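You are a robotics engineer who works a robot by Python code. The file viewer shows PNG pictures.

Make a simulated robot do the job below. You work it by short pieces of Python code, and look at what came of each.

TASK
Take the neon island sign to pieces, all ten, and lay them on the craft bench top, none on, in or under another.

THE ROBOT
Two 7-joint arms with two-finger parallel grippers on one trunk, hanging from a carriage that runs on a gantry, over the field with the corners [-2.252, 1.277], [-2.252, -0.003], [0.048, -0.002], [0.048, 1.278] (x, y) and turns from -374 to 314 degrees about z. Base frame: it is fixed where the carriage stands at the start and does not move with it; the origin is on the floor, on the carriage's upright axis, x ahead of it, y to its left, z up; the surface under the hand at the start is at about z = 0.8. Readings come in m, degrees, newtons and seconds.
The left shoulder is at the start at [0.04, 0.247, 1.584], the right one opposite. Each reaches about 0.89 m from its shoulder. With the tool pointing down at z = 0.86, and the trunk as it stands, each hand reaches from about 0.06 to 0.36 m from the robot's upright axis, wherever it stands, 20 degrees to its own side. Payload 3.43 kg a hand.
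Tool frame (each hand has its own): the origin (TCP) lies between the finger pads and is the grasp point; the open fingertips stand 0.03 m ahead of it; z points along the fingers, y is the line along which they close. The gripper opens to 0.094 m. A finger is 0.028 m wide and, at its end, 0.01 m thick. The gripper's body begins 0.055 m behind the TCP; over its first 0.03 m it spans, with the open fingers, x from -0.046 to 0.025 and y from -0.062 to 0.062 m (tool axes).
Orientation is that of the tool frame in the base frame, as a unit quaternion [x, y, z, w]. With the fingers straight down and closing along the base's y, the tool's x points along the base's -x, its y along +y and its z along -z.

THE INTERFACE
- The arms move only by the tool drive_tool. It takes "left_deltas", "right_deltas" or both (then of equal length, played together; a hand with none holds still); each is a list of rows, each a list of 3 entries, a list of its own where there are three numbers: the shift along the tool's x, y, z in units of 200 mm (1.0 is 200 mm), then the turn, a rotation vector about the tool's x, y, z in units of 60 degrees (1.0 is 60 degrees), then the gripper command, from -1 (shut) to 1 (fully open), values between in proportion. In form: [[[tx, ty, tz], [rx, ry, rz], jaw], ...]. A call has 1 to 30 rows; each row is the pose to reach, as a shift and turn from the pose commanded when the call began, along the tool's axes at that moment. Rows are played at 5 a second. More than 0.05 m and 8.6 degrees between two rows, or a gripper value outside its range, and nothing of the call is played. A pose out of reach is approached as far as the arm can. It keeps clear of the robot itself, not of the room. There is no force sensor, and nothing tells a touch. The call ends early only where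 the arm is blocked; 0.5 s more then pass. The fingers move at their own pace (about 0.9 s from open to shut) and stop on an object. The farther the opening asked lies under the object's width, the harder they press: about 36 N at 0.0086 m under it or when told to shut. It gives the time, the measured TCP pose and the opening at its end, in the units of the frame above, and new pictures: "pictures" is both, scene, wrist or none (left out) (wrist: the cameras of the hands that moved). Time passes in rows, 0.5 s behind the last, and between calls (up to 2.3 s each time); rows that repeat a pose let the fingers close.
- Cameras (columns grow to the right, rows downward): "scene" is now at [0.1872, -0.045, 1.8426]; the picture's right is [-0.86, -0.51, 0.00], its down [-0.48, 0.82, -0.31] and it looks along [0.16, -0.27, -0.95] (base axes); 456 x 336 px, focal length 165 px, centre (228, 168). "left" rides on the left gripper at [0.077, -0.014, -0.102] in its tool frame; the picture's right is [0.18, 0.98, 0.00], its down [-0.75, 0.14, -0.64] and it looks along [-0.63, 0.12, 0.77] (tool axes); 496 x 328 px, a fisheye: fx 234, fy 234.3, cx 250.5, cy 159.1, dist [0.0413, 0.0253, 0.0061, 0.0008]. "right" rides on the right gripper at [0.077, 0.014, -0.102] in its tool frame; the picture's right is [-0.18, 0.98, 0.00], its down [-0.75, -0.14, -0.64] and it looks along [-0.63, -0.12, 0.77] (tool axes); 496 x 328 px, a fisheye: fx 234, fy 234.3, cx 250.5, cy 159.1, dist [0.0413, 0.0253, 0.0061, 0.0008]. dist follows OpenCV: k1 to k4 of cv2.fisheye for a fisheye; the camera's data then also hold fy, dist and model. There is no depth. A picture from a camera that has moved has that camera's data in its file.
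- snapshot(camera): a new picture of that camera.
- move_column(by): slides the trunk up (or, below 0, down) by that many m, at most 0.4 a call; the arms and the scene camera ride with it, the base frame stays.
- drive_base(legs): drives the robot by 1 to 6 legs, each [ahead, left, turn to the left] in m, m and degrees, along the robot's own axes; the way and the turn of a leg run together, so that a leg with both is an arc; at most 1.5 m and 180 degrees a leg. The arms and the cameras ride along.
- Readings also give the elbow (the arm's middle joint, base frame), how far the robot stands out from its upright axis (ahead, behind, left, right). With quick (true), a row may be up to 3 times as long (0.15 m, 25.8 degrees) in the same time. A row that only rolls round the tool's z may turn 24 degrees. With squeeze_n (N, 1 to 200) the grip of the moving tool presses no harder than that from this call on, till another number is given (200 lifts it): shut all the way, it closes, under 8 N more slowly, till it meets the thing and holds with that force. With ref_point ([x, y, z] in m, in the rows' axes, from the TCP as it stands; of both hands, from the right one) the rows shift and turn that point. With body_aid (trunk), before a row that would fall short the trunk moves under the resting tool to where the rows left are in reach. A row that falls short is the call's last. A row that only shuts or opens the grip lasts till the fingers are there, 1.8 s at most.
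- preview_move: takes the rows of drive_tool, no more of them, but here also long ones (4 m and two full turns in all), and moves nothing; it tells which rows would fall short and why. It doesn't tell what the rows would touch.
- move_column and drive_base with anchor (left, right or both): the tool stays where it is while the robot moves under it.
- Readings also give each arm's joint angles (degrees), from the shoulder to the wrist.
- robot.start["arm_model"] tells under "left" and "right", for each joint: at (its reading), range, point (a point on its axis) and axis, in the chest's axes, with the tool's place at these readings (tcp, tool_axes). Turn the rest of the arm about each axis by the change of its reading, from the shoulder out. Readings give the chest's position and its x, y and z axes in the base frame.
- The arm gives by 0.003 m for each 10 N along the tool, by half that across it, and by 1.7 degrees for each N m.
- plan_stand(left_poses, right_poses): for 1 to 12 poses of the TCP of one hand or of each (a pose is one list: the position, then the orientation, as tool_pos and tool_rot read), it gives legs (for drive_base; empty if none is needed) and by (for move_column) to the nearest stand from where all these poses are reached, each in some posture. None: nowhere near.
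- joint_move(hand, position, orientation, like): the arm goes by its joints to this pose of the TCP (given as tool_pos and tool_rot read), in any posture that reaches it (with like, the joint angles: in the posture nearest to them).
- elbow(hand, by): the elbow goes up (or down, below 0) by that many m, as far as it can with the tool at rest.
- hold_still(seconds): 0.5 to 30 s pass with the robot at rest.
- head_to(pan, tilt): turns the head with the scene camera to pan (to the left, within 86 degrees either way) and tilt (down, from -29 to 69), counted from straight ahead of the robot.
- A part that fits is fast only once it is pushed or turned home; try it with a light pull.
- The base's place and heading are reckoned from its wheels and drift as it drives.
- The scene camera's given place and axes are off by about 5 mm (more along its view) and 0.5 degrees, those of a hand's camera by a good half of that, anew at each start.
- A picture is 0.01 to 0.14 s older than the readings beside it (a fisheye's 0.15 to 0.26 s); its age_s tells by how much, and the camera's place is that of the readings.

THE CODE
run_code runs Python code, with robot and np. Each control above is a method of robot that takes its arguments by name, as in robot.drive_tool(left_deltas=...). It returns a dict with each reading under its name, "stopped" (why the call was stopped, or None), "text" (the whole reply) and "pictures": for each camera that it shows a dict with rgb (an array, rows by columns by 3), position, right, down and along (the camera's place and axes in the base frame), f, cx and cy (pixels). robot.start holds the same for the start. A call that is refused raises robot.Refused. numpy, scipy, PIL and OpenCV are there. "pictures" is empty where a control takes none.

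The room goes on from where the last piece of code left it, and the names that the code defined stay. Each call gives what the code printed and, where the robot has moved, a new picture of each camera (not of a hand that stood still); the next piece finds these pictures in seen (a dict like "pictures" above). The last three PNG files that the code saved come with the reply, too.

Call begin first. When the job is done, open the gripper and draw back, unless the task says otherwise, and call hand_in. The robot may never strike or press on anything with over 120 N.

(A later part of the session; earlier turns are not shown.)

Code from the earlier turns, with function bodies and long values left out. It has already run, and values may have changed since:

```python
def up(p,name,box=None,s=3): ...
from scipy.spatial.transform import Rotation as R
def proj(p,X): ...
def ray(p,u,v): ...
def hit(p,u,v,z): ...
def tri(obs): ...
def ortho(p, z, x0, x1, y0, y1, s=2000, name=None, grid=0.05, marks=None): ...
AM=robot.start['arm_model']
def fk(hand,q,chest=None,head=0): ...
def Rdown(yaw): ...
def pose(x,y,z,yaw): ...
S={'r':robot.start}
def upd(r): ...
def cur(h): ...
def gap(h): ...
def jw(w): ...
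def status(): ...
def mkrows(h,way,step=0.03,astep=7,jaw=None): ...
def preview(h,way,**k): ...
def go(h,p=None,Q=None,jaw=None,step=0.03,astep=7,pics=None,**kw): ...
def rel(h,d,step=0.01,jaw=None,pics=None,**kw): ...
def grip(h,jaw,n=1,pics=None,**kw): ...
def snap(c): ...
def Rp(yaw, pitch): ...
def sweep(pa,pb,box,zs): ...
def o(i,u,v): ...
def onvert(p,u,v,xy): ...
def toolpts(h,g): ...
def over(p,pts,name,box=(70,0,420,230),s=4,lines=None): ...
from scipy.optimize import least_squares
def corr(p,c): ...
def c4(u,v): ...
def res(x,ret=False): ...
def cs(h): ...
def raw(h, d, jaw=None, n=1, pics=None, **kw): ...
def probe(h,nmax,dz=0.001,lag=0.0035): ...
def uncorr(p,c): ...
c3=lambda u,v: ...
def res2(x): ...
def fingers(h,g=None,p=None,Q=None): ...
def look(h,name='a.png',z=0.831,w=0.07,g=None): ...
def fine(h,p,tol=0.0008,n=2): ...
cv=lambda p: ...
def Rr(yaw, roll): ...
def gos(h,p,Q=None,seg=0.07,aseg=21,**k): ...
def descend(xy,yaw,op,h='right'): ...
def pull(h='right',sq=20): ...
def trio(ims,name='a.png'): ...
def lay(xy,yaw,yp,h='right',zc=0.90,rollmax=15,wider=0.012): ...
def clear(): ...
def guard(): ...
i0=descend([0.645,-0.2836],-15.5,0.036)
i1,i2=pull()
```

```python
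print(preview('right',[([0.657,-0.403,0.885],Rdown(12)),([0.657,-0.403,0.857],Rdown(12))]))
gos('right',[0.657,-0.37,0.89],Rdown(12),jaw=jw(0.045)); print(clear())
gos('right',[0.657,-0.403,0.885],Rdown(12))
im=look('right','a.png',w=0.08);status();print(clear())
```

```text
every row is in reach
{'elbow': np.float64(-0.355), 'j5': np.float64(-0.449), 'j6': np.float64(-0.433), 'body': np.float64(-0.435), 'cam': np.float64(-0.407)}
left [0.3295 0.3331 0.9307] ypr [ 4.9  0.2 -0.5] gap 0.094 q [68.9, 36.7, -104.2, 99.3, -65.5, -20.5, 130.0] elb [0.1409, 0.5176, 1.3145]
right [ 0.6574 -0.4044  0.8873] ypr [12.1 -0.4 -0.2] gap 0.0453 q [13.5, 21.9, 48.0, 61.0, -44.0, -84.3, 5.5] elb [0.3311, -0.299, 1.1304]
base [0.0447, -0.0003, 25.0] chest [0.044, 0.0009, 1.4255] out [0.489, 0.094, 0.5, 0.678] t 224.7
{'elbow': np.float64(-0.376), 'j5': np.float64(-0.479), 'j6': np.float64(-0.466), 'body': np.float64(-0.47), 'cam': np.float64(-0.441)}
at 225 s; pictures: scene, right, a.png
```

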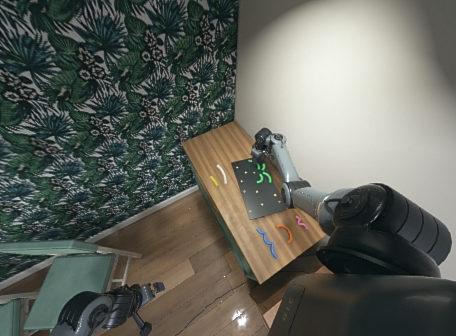

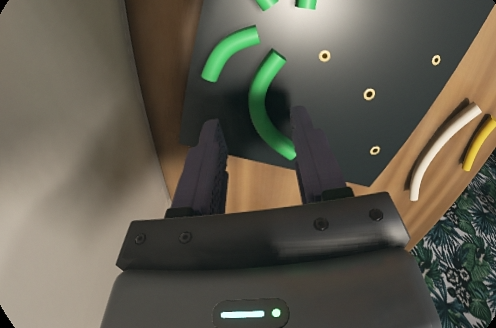

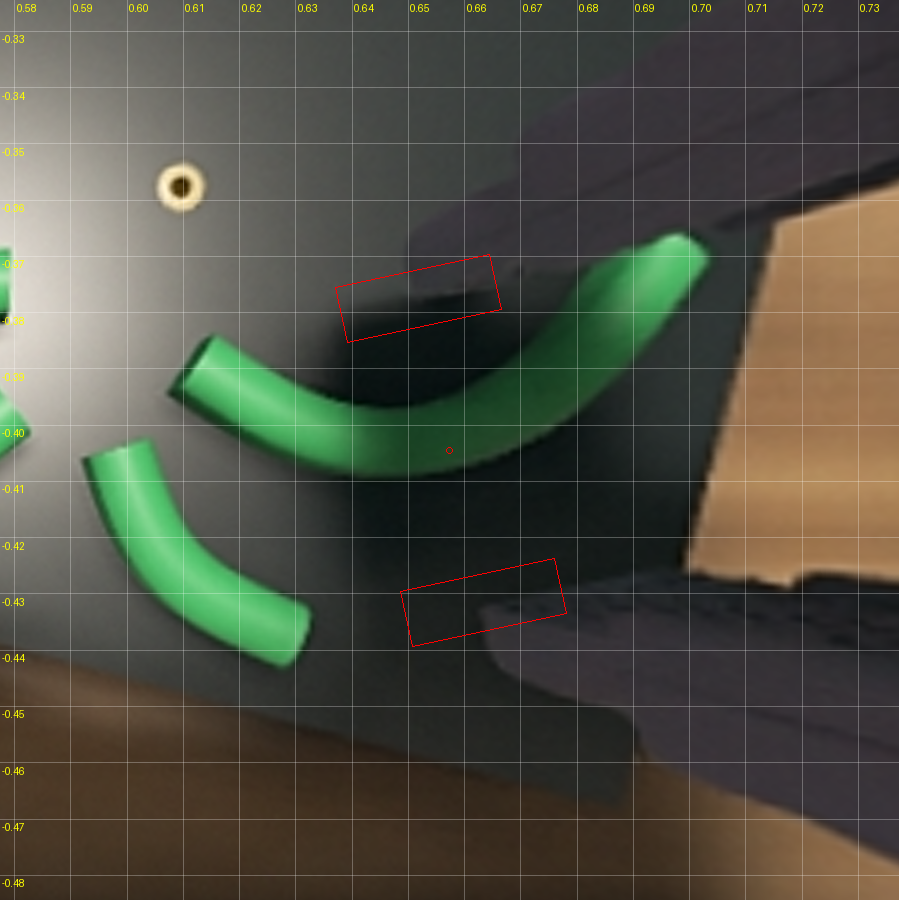

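```python
i0=descend([0.6565,-0.4012],12.5,0.036); print(clear())
i1,i2=pull(sq=26)
trio([i0,i1,i2])
```

```text
at [ 0.0002 -0.0004  0.0006] 0.0363
{'elbow': np.float64(-0.385), 'j5': np.float64(-0.477), 'j6': np.float64(-0.465), 'body': np.float64(-0.468), 'cam': np.float64(-0.44)}
grip 0.0132 [ 0.6577 -0.4015  0.8575]
  lift 4 0.3 0.0131
  lift 8 4.9 0.0131
  lift 12 8.7 0.0131
  lift 16 13.5 0.0134
at 233 s; pictures: scene, right, a.png
```

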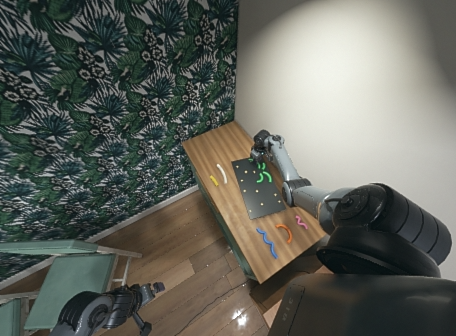

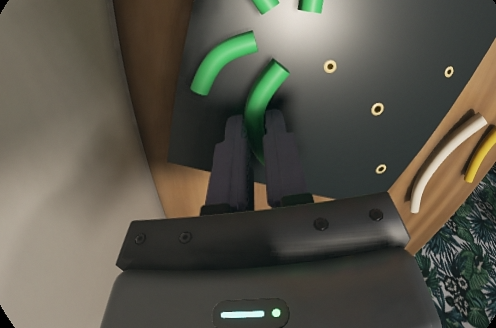

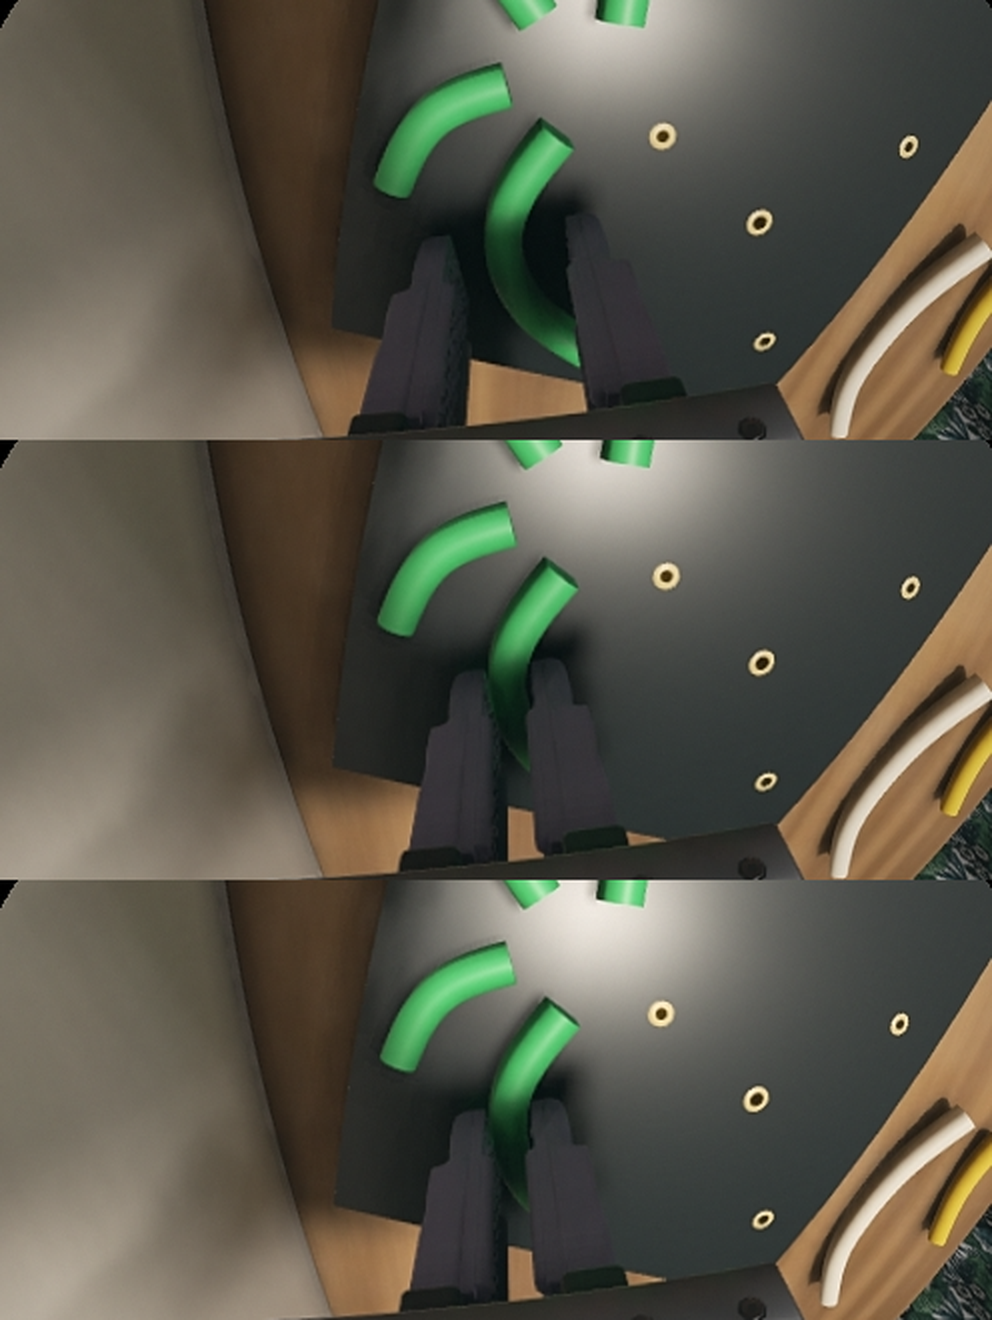

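```python
raw('right',[0,0,-0.012],n=8); print(cur('right')[0])
raw('right',[0,0,-0.003],n=3); print(cur('right')[0])
i3=cs('right')
grip('right',jw(0.036))
raw('right',[0,0,0.03],n=4)
i4=look('right','b.png',w=0.08)
trio([i1,i3]);status()
```

```text
[ 0.6569 -0.4023  0.8631]
[ 0.6578 -0.4024  0.8624]
left [0.3312 0.3331 0.9296] ypr [ 4.9  0.2 -0.5] gap 0.094 q [68.9, 36.7, -104.2, 99.3, -65.5, -20.5, 130.0] elb [0.1409, 0.5176, 1.3145]
right [ 0.6565 -0.4018  0.8883] ypr [12.6 -0.1 -0.1] gap 0.0363 q [13.8, 21.8, 48.1, 61.2, -44.3, -85.1, 5.3] elb [0.3334, -0.2979, 1.1339]
base [0.0447, -0.0004, 25.0] chest [0.0436, 0.0002, 1.4251] out [0.489, 0.094, 0.5, 0.678] t 238.2
at 238 s; pictures: scene, right, b.png, a.png
```

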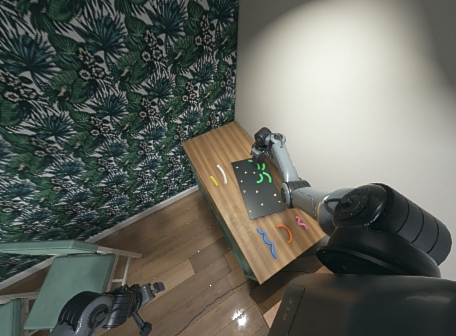

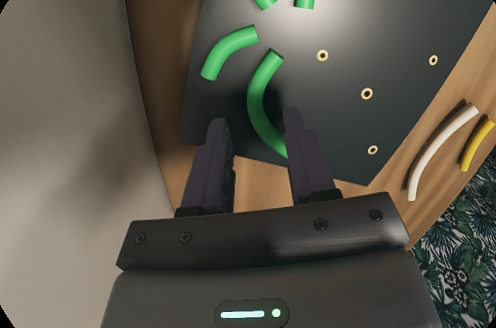

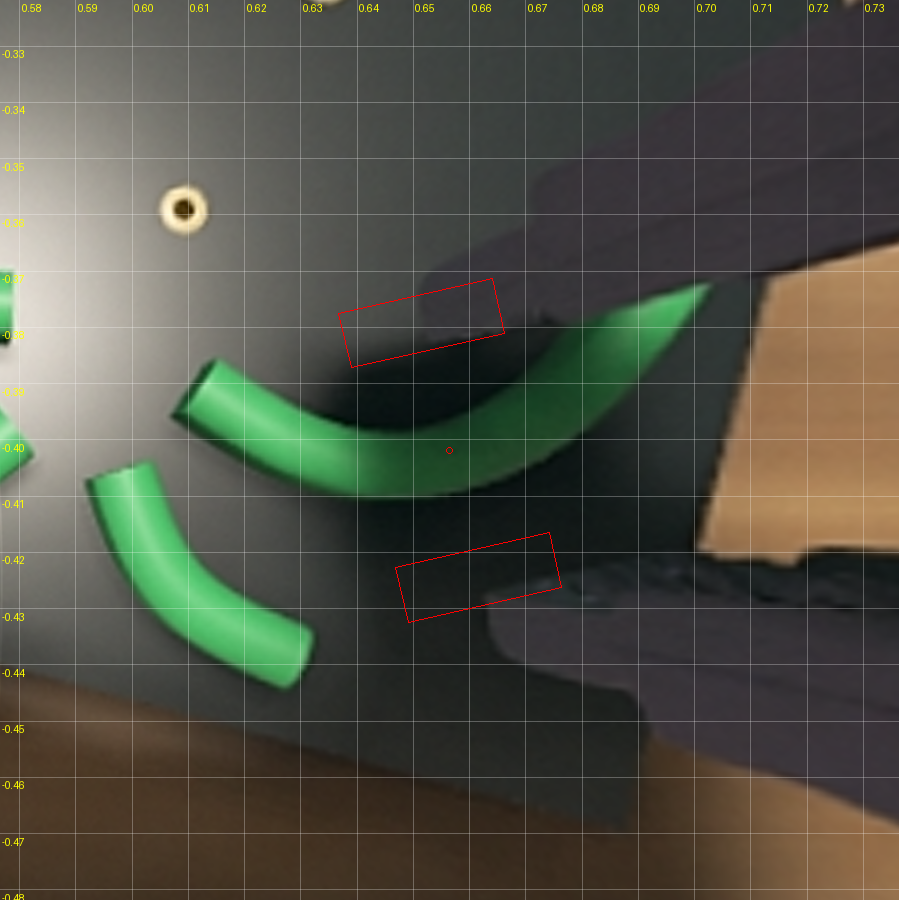

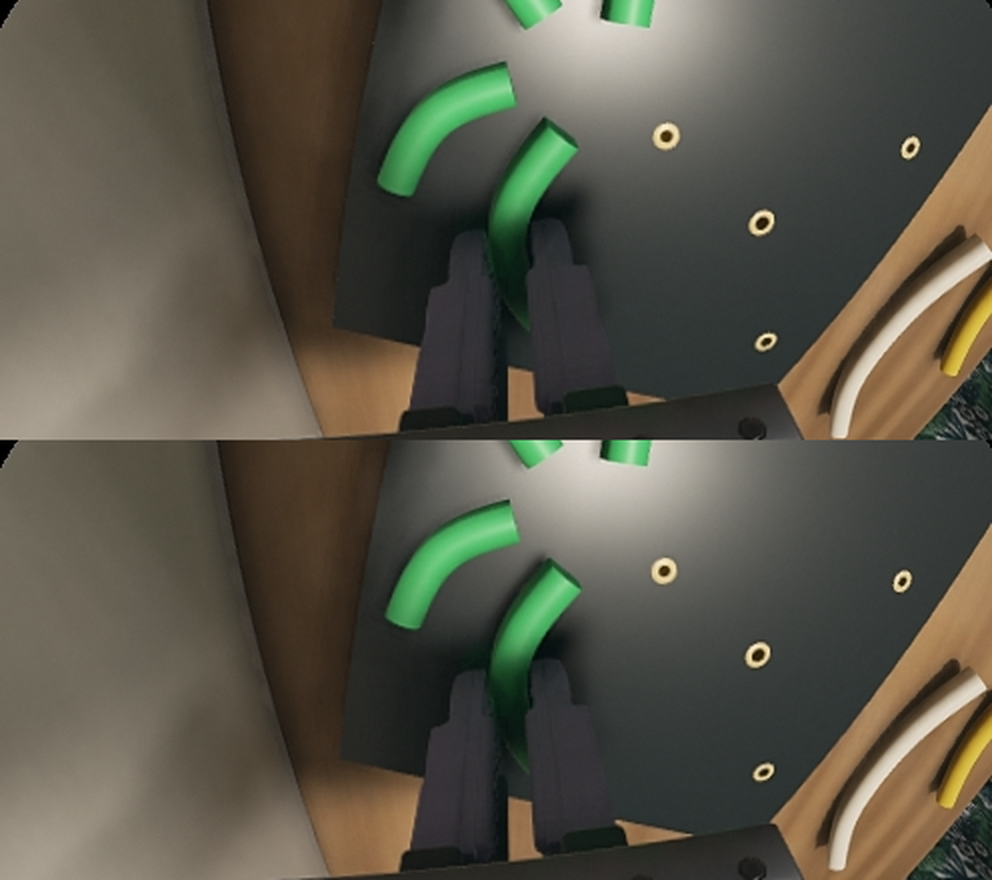

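```python
def ik(h,p,Q,chest,head,q0,w=0.0005):
    rng=np.array(AM[h]['range']);q0=np.array(q0,float)
    def f(q):
        pts,tcp,T=fk(h,q,np.array(chest),head)
        return np.concatenate([(tcp-p)*10,(R.from_matrix(T)*Q.inv()).as_rotvec()*2,w*np.radians(q-q0)*10])
    s=least_squares(f,np.clip(q0,rng[:,0]+3,rng[:,1]-3),bounds=(rng[:,0]+2,rng[:,1]-2))
    pts,tcp,T=fk(h,s.x,np.array(chest),head)
    return np.round(s.x).tolist(),round(float(np.linalg.norm(tcp-p)),4),np.round(pts[3],2).tolist()
PP=np.array([0.50,-0.28]);QL=Rp(-52,32)
def presspose(xy,Q):
    c=Q.apply([0.014,0,0.03]); return np.array([xy[0],xy[1],0.825])-c
pl=presspose(PP,QL);print(pl)
for hd in (-5,0,5,10):
  for cz in (1.30,1.34,1.38):
    print(hd,cz,'L',ik('left',pl,QL,[0.045,0,cz],hd,[30,0,-40,50,0,-55,0]),'R',ik('right',np.array([0.657,-0.401,0.857]),Rdown(12),[0.045,0,cz],hd,[30,10,25,50,-20,-90,0]))
print(robot.plan_stand(left_poses=[list(pl)+list(QL.as_quat())],right_poses=[pose(0.657,-0.401,0.857,12),pose(0.657,-0.401,0.89,12)])['text'])
```

```text
[ 0.49752202 -0.27682833  0.85786031]
-5 1.3 L ([21.0, -19.0, -46.0, 68.0, -2.0, -64.0, 5.0], 0.0, [0.22, 0.1, 1.02]) R ([43.0, 8.0, 9.0, 46.0, -23.0, -90.0, -6.0], 0.0, [0.31, -0.33, 1.08])
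-5 1.34 L ([21.0, -20.0, -46.0, 61.0, -1.0, -57.0, 4.0], 0.0, [0.23, 0.1, 1.06]) R ([45.0, 9.0, 6.0, 38.0, -19.0, -82.0, -8.0], 0.0, [0.31, -0.33, 1.12])
-5 1.38 L ([22.0, -21.0, -46.0, 52.0, -1.0, -50.0, 4.0], 0.0, [0.23, 0.09, 1.1]) R ([49.0, 9.0, 3.0, 23.0, -11.0, -72.0, -15.0], 0.0, [0.33, -0.33, 1.19])
0 1.3 L ([25.0, -21.0, -51.0, 62.0, -11.0, -61.0, 15.0], 0.0, [0.23, 0.1, 1.03]) R ([38.0, 11.0, 16.0, 55.0, -26.0, -94.0, -5.0], 0.0, [0.31, -0.32, 1.06])
0 1.34 L ([27.0, -21.0, -54.0, 54.0, -11.0, -54.0, 17.0], 0.0, [0.24, 0.1, 1.07]) R ([38.0, 12.0, 13.0, 47.0, -23.0, -87.0, -6.0], 0.0, [0.31, -0.32, 1.1])
0 1.38 L ([33.0, -21.0, -63.0, 44.0, -16.0, -44.0, 31.0], 0.0, [0.26, 0.1, 1.13]) R ([40.0, 13.0, 9.0, 37.0, -19.0, -78.0, -9.0], 0.0, [0.32, -0.33, 1.15])
5 1.3 L ([45.0, -21.0, -74.0, 52.0, -36.0, -46.0, 59.0], 0.0011, [0.3, 0.12, 1.09]) R ([33.0, 12.0, 24.0, 62.0, -27.0, -97.0, -6.0], 0.0, [0.31, -0.31, 1.04])
5 1.34 L ([42.0, -21.0, -76.0, 48.0, -28.0, -42.0, 53.0], 0.0053, [0.28, 0.12, 1.12]) R ([32.0, 14.0, 20.0, 55.0, -26.0, -90.0, -6.0], 0.0, [0.31, -0.32, 1.08])
5 1.38 L ([39.0, -21.0, -78.0, 44.0, -22.0, -37.0, 48.0], 0.0131, [0.27, 0.12, 1.15]) R ([33.0, 15.0, 17.0, 47.0, -23.0, -82.0, -7.0], 0.0, [0.32, -0.32, 1.12])
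10 1.3 L ([43.0, -21.0, -77.0, 56.0, -33.0, -43.0, 57.0], 0.0148, [0.28, 0.14, 1.08]) R ([28.0, 13.0, 31.0, 68.0, -28.0, -99.0, -8.0], 0.0, [0.32, -0.29, 1.02])
10 1.34 L ([40.0, -21.0, -79.0, 51.0, -26.0, -40.0, 50.0], 0.0199, [0.26, 0.14, 1.11]) R ([27.0, 15.0, 28.0, 61.0, -27.0, -92.0, -6.0], 0.0, [0.32, -0.3, 1.06])
10 1.38 L ([37.0, -21.0, -81.0, 47.0, -21.0, -35.0, 46.0], 0.0284, [0.25, 0.13, 1.14]) R ([27.0, 17.0, 25.0, 54.0, -25.0, -85.0, -6.0], 0.0, [0.32, -0.31, 1.11])
legs: [[0.0, 0.0, -30.0]]
by: -0.3
at 238 s; pictures: scene
```

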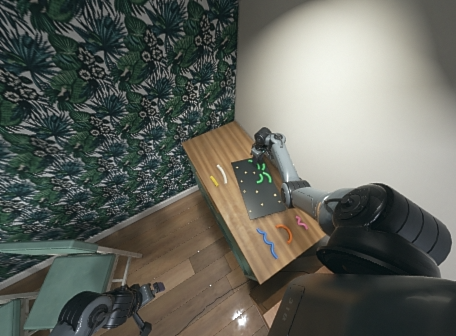

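```python
gos('right',[0.657,-0.36,0.915],Rdown(12))
gos('right',[0.68,-0.02,0.92],Rdown(20))
status()
upd(robot.drive_base(legs=[[0,0,-31]]))
status();print(clear())
Q=Rp(-45,30);pL=np.array([0.45,0.03,1.02])
q,e,el=ik('left',pL,Q,S['r']['chest position'],S['r']['robot x, y, heading'][2],[10,0,-25,85,0,-65,0]);print(q,e,el)
```

```text
off by [0.0003 0.0032 0.0012] 0.1
off by [ 0.     -0.0033  0.    ] 0.4
left [0.3311 0.3328 0.9295] ypr [ 4.9  0.2 -0.5] gap 0.094 q [68.9, 36.7, -104.2, 99.4, -65.6, -20.5, 130.1] elb [0.1409, 0.5176, 1.3145]
right [ 0.68   -0.0233  0.92  ] ypr [19.6  0.1 -0. ] gap 0.0363 q [26.0, 3.9, 9.4, 64.6, -35.1, -91.2, 30.4] elb [0.3578, -0.1557, 1.1365]
base [0.0447, -0.0004, 25.0] chest [0.0435, 0.0001, 1.4249] out [0.617, 0.094, 0.5, 0.374] t 244.8
left [0.4603 0.1382 0.9297] ypr [-26.    0.4  -0.3] gap 0.094 q [68.9, 36.7, -104.2, 99.4, -65.6, -20.5, 130.1] elb [0.393, 0.3903, 1.3145]
right [ 0.5778 -0.3455  0.9181] ypr [-11.3   0.1   0. ] gap 0.0363 q [26.0, 3.9, 9.5, 64.6, -35.1, -91.2, 30.4] elb [0.2305, -0.296, 1.1355]
base [0.045, 0.0002, -6.0] chest [0.0436, 0.0001, 1.4249] out [0.617, 0.094, 0.5, 0.374] t 246.9
{'elbow': np.float64(-0.37), 'j5': np.float64(-0.424), 'j6': np.float64(-0.409), 'body': np.float64(-0.415), 'cam': np.float64(-0.352)}
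[-16.0, -14.0, -9.0, 122.0, -15.0, -83.0, -23.0] 0.0 [0.04, 0.16, 1.1]
at 247 s; pictures: scene, right, left
```

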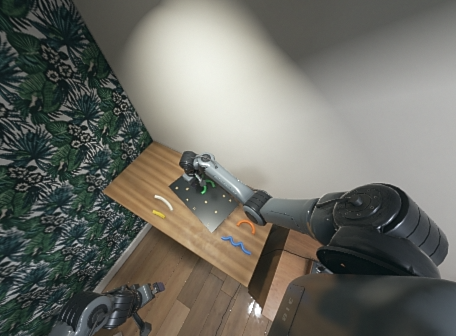

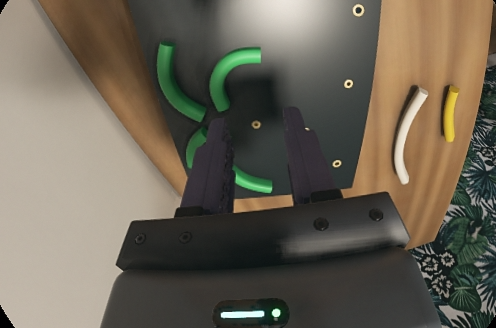

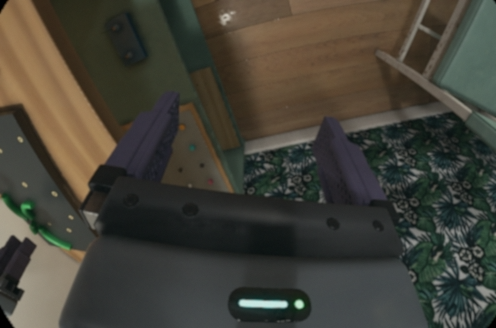

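```python
go('left',[0.50,0.16,1.03],jaw=-1)
Q=Rp(-40,32);pL=np.array([0.56,0.06,1.03])
q,e,el=ik('left',pL,Q,S['r']['chest position'],S['r']['robot x, y, heading'][2],[10,0,-25,85,0,-65,0]);print(q,e,el)
r=upd(robot.joint_move(hand='left',position=list(map(float,pL)),orientation=list(map(float,Q.as_quat())),like=q))
status()
```

```text
[1.0, -19.0, 4.0, 109.0, -17.0, -84.0, -24.0] 0.0 [0.13, 0.13, 1.1]
Traceback (most recent call last):
  File "code46", line 5, in <module>
    r=upd(robot.joint_move(hand='left',position=list(map(float,pL)),orientation=list(map(float,Q.as_quat())),like=q))
          ~~~~~~~~~~~~~~~~^^^^^^^^^^^^^^^^^^^^^^^^^^^^^^^^^^^^^^^^^^^^^^^^^^^^^^^^^^^^^^^^^^^^^^^^^^^^^^^^^^^^^^^^^^
Refused: it found no way there; nothing moved
at 248 s; pictures: scene, left
```

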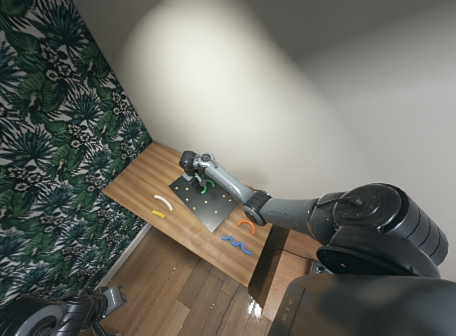

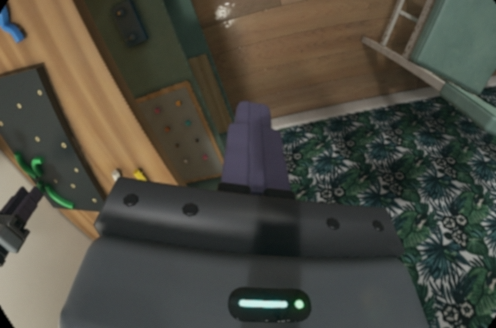

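```python
status()
r=upd(robot.elbow(hand='left',by=-0.25)); print(r['text'])
```

```text
left [0.4993 0.1596 1.0301] ypr [-26.1   0.1   0. ] gap 0.0 q [82.4, 41.2, -103.0, 105.2, -74.1, -9.9, 133.0] elb [0.3977, 0.4092, 1.3797]
right [ 0.5776 -0.3458  0.9181] ypr [-11.3   0.1   0. ] gap 0.0363 q [26.0, 3.7, 9.7, 65.0, -35.2, -91.6, 30.4] elb [0.2328, -0.2935, 1.1279]
base [0.045, 0.0002, -6.0] chest [0.0441, 0.0016, 1.4225] out [0.617, 0.094, 0.52, 0.375] t 248.3
clock: 249.2
left_tool_pos: [0.4993, 0.1601, 1.0296]
left_tool_rot: [0.226, 0.974, 0.0, -0.001]
left_finger_gap: 0.0
left_joint angles: [70.4, 41.9, -87.1, 103.1, -83.1, -16.2, 129.6]
left_elbow: [0.3875, 0.418, 1.3365]
left hand out of reach, approached as far as the arm can: row 1
right_tool_pos: [0.5775, -0.3457, 0.918]
right_tool_rot: [0.098, 0.995, 0.0, -0.001]
right_finger_gap: 0.0363
right_joint angles: [26.1, 4.0, 9.3, 64.3, -35.0, -90.8, 30.4]
right_elbow: [0.2312, -0.2929, 1.1359]
trunk travel left (down, up): [-0.578, 0.203]
robot x, y, heading: [0.045, 0.0002, -6.0]
stands out: [0.617, 0.094, 0.519, 0.374]
chest position: [0.045, 0.0016, 1.4262]
chest axes: [[0.9949, -0.1009, -0.0001], [0.1009, 0.9949, -0.0001], [0.0001, 0.0001, 1.0]]
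head pan, tilt: [-54.9, 58.0]
at 249 s; pictures: scene
```

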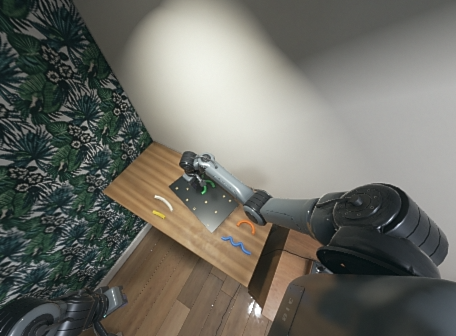

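```python
ch=np.array(S['r']['chest position']);hd=S['r']['robot x, y, heading'][2];qa=np.array(S['r']['left_joint angles'])
for qb in ([25,5,-20,80,0,-75,10],[30,10,-25,80,-20,-70,30],[35,15,-35,80,-30,-60,45]):
    path=[fk('left',qa+(np.array(qb)-qa)*t,ch,hd)[1] for t in np.linspace(0,1,6)]
    _,tcp,T=fk('left',qb,ch,hd); print(qb,np.round(path,2).tolist(),np.round(T[:,2],2))
    try:
        r=upd(robot.joint_move(hand='left',position=list(map(float,tcp)),orientation=list(map(float,R.from_matrix(T).as_quat())),like=qb)); break
    except robot.Refused as e: print(e)
status()
```

```text
[25, 5, -20, 80, 0, -75, 10] [[0.5, 0.16, 1.03], [0.57, 0.03, 1.05], [0.64, -0.04, 1.1], [0.7, -0.04, 1.13], [0.73, 0.02, 1.1], [0.7, 0.1, 1.01]] [ 0.5   0.01 -0.87]
left [0.7043 0.0983 1.0117] ypr [-15.6 -30.2   0.1] gap 0.0 q [25.2, 5.2, -20.0, 79.9, -1.8, -74.7, 11.5] elb [0.2795, 0.2446, 1.1324]
right [ 0.5778 -0.3456  0.9181] ypr [-11.3   0.1   0. ] gap 0.0363 q [26.1, 3.9, 9.4, 64.5, -35.1, -91.1, 30.4] elb [0.2301, -0.295, 1.1339]
base [0.045, 0.0002, -6.0] chest [0.0433, 0.0012, 1.4245] out [0.675, 0.094, 0.334, 0.374] t 252.1
at 252 s; pictures: scene, left
```

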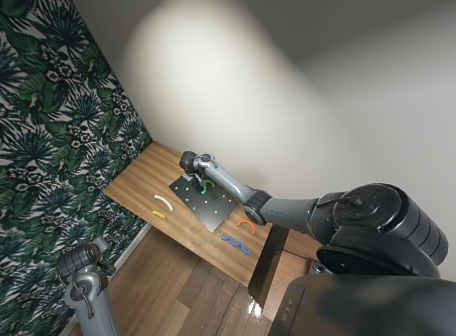

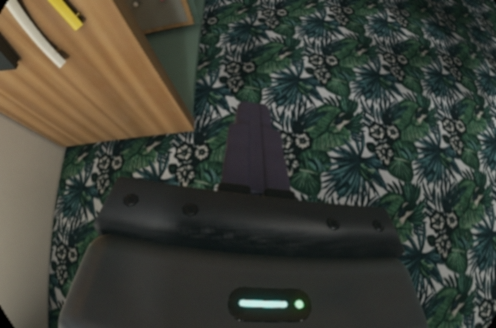

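```python
gos('right',[0.63,-0.35,0.90],Rdown(0))
r=upd(robot.move_column(by=-0.11,anchor='right')); status()
QL=Rp(-48,32)
for xy in ([0.52,-0.28],[0.50,-0.26]):
    pl=presspose(xy,QL)
    print(xy,preview('left',[([0.62,-0.05,0.92],QL),(pl+[0,0,0.04],QL),(pl,QL)],step=0.04))
print(preview('right',[([0.657,-0.401,0.885],Rdown(12)),([0.657,-0.401,0.857],Rdown(12))]))
```

```text
off by [0.0002 0.0004 0.0032] 0.4
left [0.7039 0.0988 0.903 ] ypr [-15.6 -30.2   0.1] gap 0.0 q [25.1, 4.9, -20.0, 79.9, -0.3, -74.8, 10.0] elb [0.276, 0.2407, 1.0221]
right [ 0.631  -0.3505  0.9031] ypr [-0.3 -0.1  0.3] gap 0.0363 q [38.1, 1.7, 14.7, 60.8, -41.9, -101.0, 23.2] elb [0.2895, -0.2892, 1.0684]
base [0.045, 0.0002, -6.0] chest [0.0437, 0.0011, 1.3145] out [0.674, 0.094, 0.332, 0.382] t 255.4
[0.52, -0.28] every row is in reach
[0.5, -0.26] every row is in reach
every row is in reach
at 255 s; pictures: scene, right, left
```

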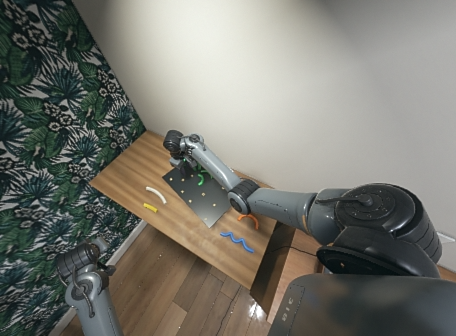

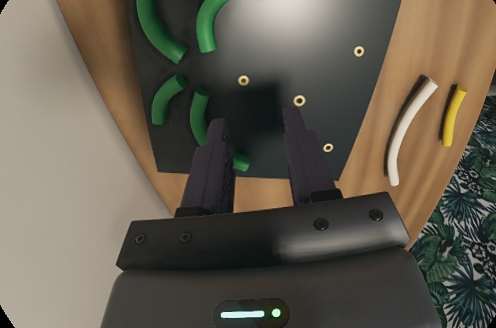

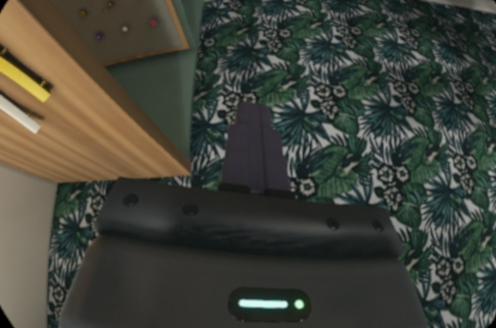

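```python
gos('right',[0.657,-0.401,0.882],Rdown(12.5),jaw=jw(0.04)); print(clear())
pl=presspose([0.52,-0.28],QL)
gos('left',[0.62,-0.05,0.92],QL)
gos('left',pl+[0,0,0.04],QL)
gos('left',pl+[0,0,0.012],QL,step=0.01)
im=look('right','a.png',w=0.08);status();print(clear())
```

```text
{'elbow': np.float64(-0.415), 'j5': np.float64(-0.482), 'j6': np.float64(-0.461), 'body': np.float64(-0.465), 'cam': np.float64(-0.438)}
left [ 0.5182 -0.2773  0.8697] ypr [-52.4 -21.  -24.7] gap 0.0 q [39.8, -11.9, -62.7, 60.4, -29.8, -55.0, 54.9] elb [0.3172, 0.1222, 1.0733]
right [ 0.6556 -0.3999  0.8802] ypr [12.9 -0.  -0.1] gap 0.0403 q [47.3, 10.4, 7.5, 40.4, -41.6, -87.9, 10.3] elb [0.3183, -0.3383, 1.1154]
base [0.045, 0.0002, -6.0] chest [0.0442, 0.0016, 1.3139] out [0.701, 0.094, 0.314, 0.426] t 266.6
{'elbow': np.float64(-0.415), 'j5': np.float64(-0.481), 'j6': np.float64(-0.461), 'body': np.float64(-0.466), 'cam': np.float64(-0.438)}
at 267 s; pictures: scene, right, left, a.png
```

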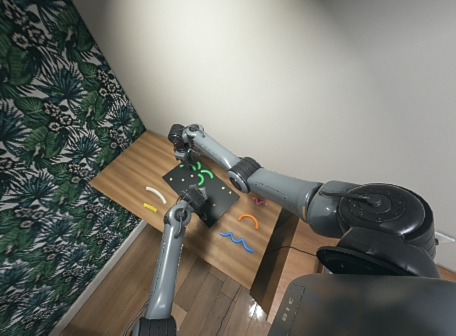

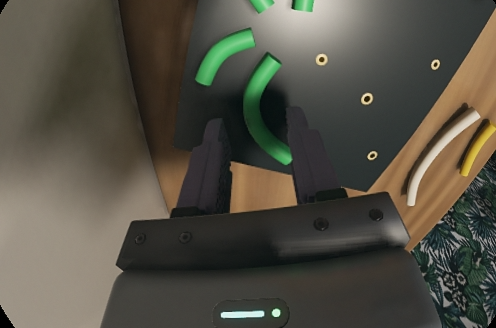

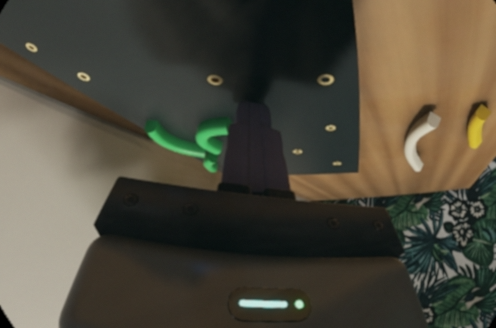

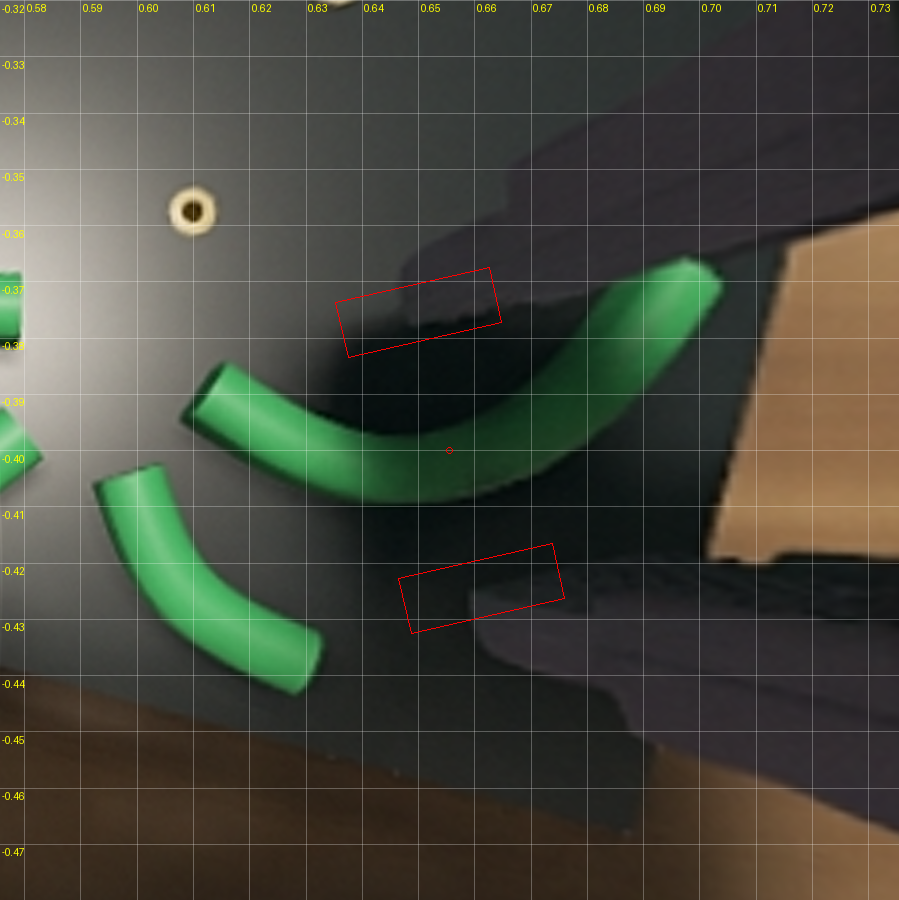

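```python
print(probe('left',16,dz=0.0015,lag=0.005)); print(cur('left')[0])
ZG=0.857
i0=descend([0.6568,-0.4015],12.5,0.036); print(clear()); print(cur('left')[0])
i1,i2=pull(sq=30); print(cur('left')[0])
trio([i0,i1,i2])
```

```text
[(0.8682, 0.8675), (0.8667, 0.8649), (0.8652, 0.8646), (0.8637, 0.8637), (0.8622, 0.8613), (0.8607, 0.8594), (0.8592, 0.8579), (0.8577, 0.8585), (0.8562, 0.8585), (0.8547, 0.8584), (0.8532, 0.8584)]
[ 0.5171 -0.2771  0.8584]
off by [-0.0023 -0.0024  0.0011] 0.2
at [-0.0003  0.      0.0016] 0.0361
{'elbow': np.float64(-0.419), 'j5': np.float64(-0.48), 'j6': np.float64(-0.463), 'body': np.float64(-0.468), 'cam': np.float64(-0.44)}
[ 0.5171 -0.2771  0.8584]
grip 0.0129 [ 0.6571 -0.4011  0.8583]
  lift 4 0.0 0.0129
  lift 8 7.7 0.0128
  lift 12 11.4 0.0128
  lift 16 14.8 0.0128
[ 0.5171 -0.2771  0.8584]
at 280 s; pictures: scene, right, left, a.png
```

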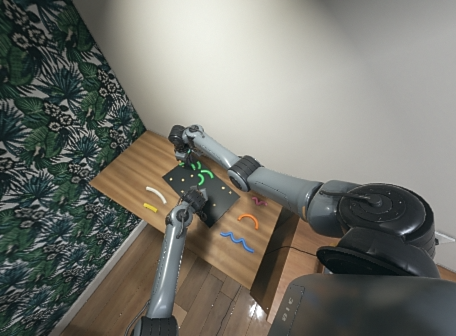

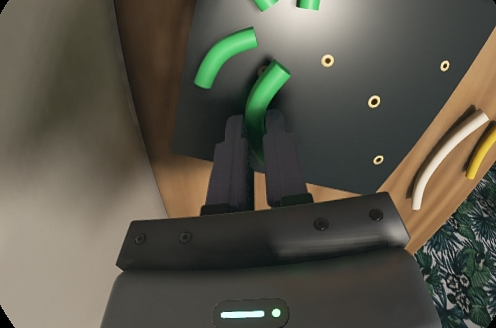

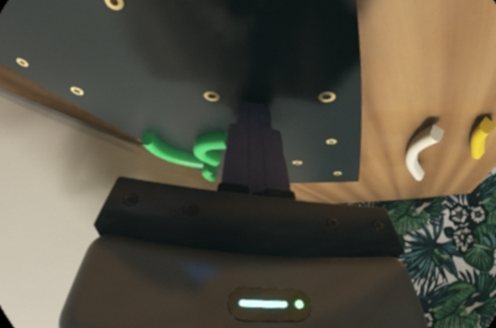

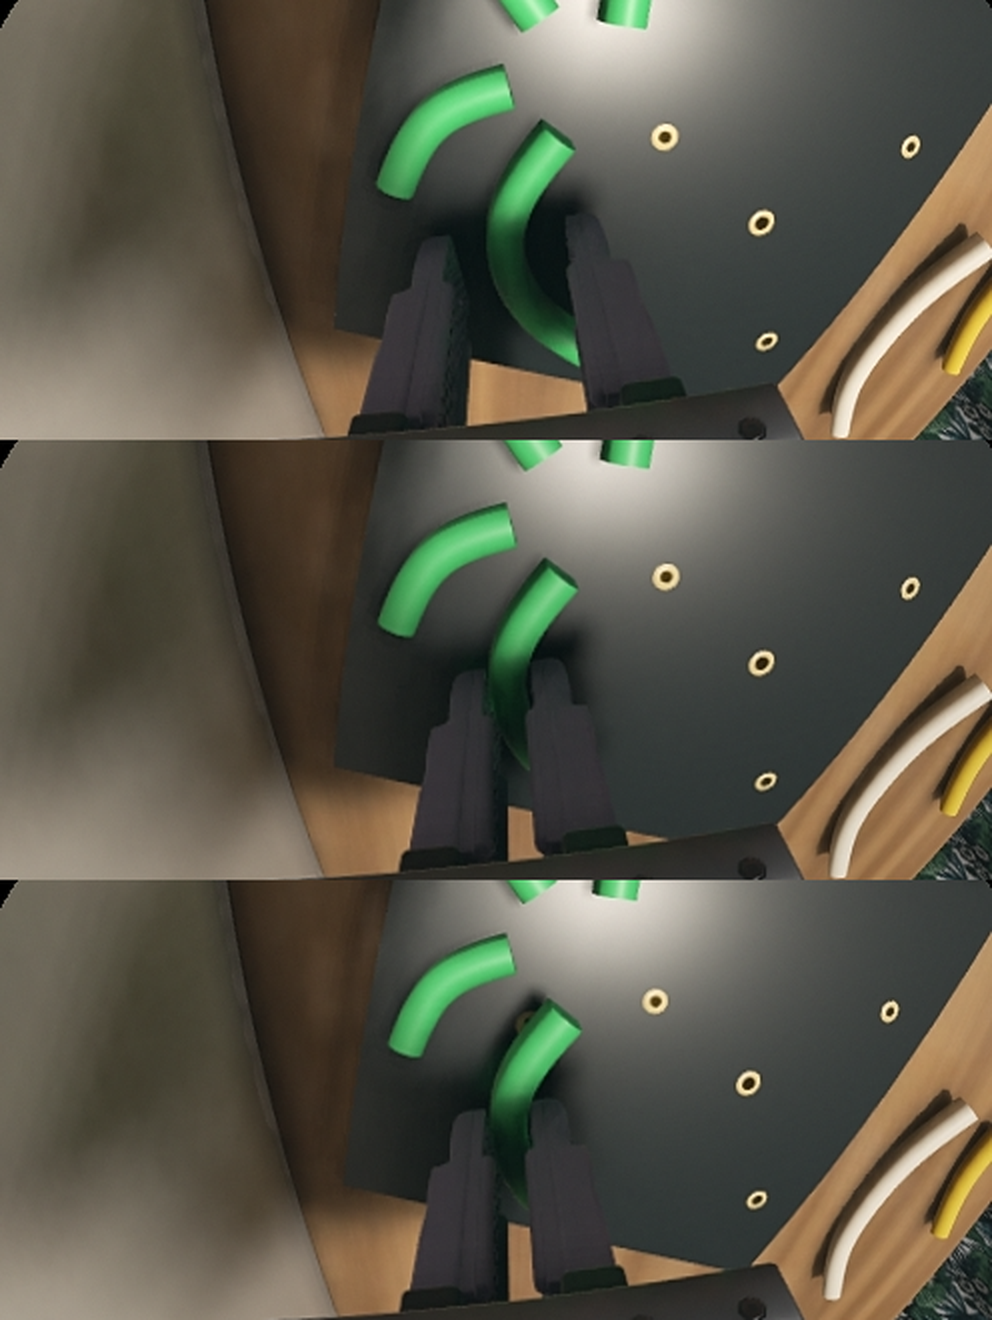

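```python
def left_off():
    raw('left',[0,0,0.012],n=4); raw('left',[0,0,0.04],n=3)
    gos('left',[0.62,-0.05,0.92],QL,seg=0.15); gos('left',[0.66,0.14,0.91],Rp(-25,32),seg=0.2)
raw('right',[0,0,0.018],n=3); print(gap('right'))
left_off()
gos('right',[0.61,-0.34,0.892],Rdown(5))
upd(robot.move_column(by=0.06,anchor='right')); status()
print(preview('right',[([0.565,-0.138,0.895],Rr(0,0)),([0.565,-0.138,0.835],Rr(0,15))]))
```

```text
0.0128
left [0.6589 0.141  0.9702] ypr [-29.  -28.7 -15. ] gap 0.0 q [27.9, 26.5, -23.3, 88.4, -60.3, -52.4, 67.0] elb [0.292, 0.3617, 1.112]
right [ 0.612  -0.3399  0.8922] ypr [ 5.2  0.2 -0. ] gap 0.0128 q [34.2, 4.8, 8.1, 55.9, -43.2, -90.7, 22.9] elb [0.2688, -0.3033, 1.1104]
base [0.045, 0.0002, -6.0] chest [0.044, 0.0007, 1.372] out [0.653, 0.094, 0.465, 0.378] t 292.5
every row is in reach
at 292 s; pictures: scene, right, left
```

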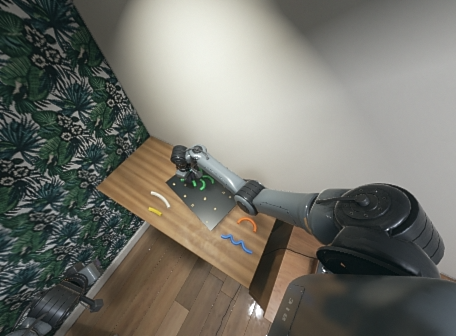

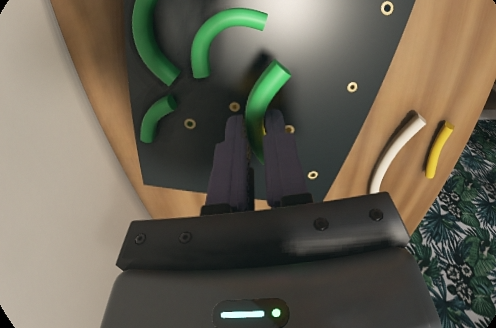

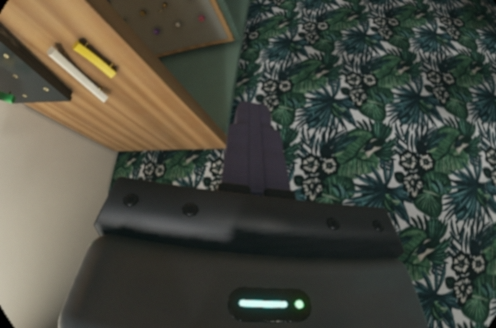

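```python
trio(lay([0.555,-0.138],0,0.012,zc=0.893)); status()
```

```text
roll 15.0 expect 0.8371
[(0.8409, 0.8412), (0.8399, 0.8405), (0.8389, 0.839), (0.8379, 0.8377), (0.8369, 0.8372), (0.8359, 0.8372), (0.8349, 0.8376)]
left [0.6602 0.14   0.9711] ypr [-29.  -28.9 -15.1] gap 0.0 q [27.8, 26.5, -23.5, 88.2, -59.7, -52.3, 66.6] elb [0.2902, 0.3658, 1.1146]
right [ 0.5567 -0.1383  0.8938] ypr [-0.1 -0.2 -0. ] gap 0.0329 q [23.7, -8.8, -4.1, 70.4, -54.1, -97.9, 55.4] elb [0.2264, -0.2139, 1.0803]
base [0.045, 0.0002, -6.0] chest [0.044, 0.0006, 1.3735] out [0.627, 0.094, 0.465, 0.312] t 306.7
at 307 s; pictures: scene, right, a.png
```

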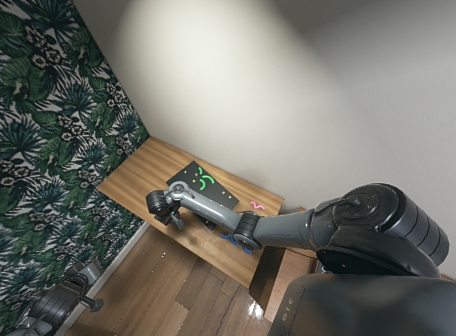

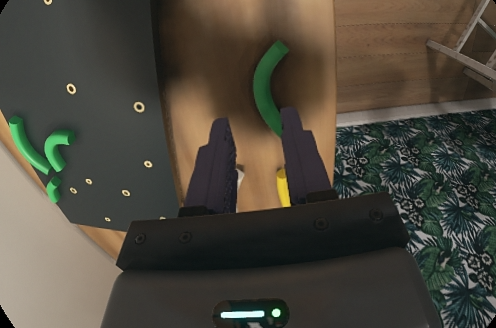

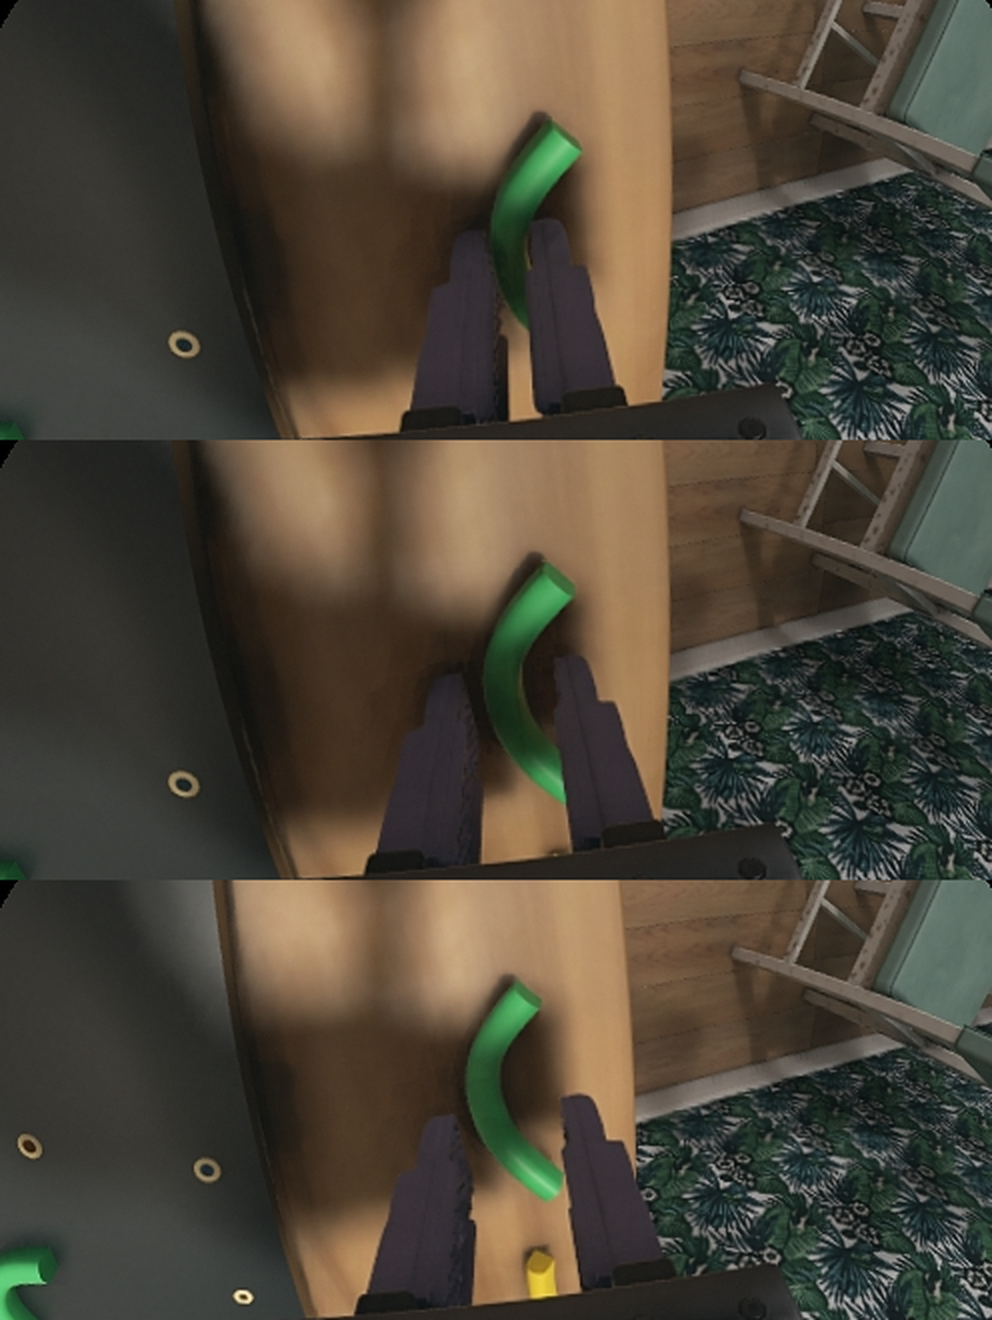

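```python
Q4=Rp(-48,8)
def tcp_for(xy,Q,zlow):
    # fingertip edge centre over xy, lowest corner at zlow
    c=Q.apply([0,0,0.03]); low=min(Q.apply([[0.014,0,0.03],[-0.014,0,0.03]])[:,2])
    return np.array([xy[0]-c[0],xy[1]-c[1],zlow-low])
p4=tcp_for([0.6095,-0.4265],Q4,0.8268);print(p4)
print(preview('right',[([0.59,-0.36,0.89],Q4),(p4+[0,0,0.025],Q4),(p4,Q4)]))
gos('right',[0.59,-0.36,0.89],Q4,jaw=jw(0.036)); print(clear(),S['r']['stands out'])
gos('right',p4+[0,0.025,0.025],Q4); print(clear(),S['r']['stands out'])
im=look('right','a.png',w=0.08);status()
up(im,'b.png',s=2.5)
```

```text
[ 0.60670625 -0.42339723  0.85845647]
every row is in reach
{'elbow': np.float64(-0.387), 'j5': np.float64(-0.425), 'j6': np.float64(-0.404), 'body': np.float64(-0.431), 'cam': np.float64(-0.32)} [0.627, 0.094, 0.465, 0.382]
{'elbow': np.float64(-0.413), 'j5': np.float64(-0.461), 'j6': np.float64(-0.441), 'body': np.float64(-0.468), 'cam': np.float64(-0.357)} [0.644, 0.094, 0.465, 0.418]
left [0.6601 0.1399 0.971 ] ypr [-29.1 -28.7 -15.1] gap 0.0 q [27.8, 26.5, -23.6, 88.1, -59.5, -52.2, 66.5] elb [0.2902, 0.3619, 1.1139]
right [ 0.6061 -0.3987  0.8827] ypr [-48.4  -5.7  -6. ] gap 0.036 q [29.5, 11.7, 2.8, 60.9, -37.4, -82.8, 72.2] elb [0.2415, -0.3344, 1.1026]
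base [0.045, 0.0002, -6.0] chest [0.0447, 0.001, 1.3745] out [0.644, 0.094, 0.465, 0.418] t 311.3
at 311 s; pictures: scene, right, a.png, b.png
```

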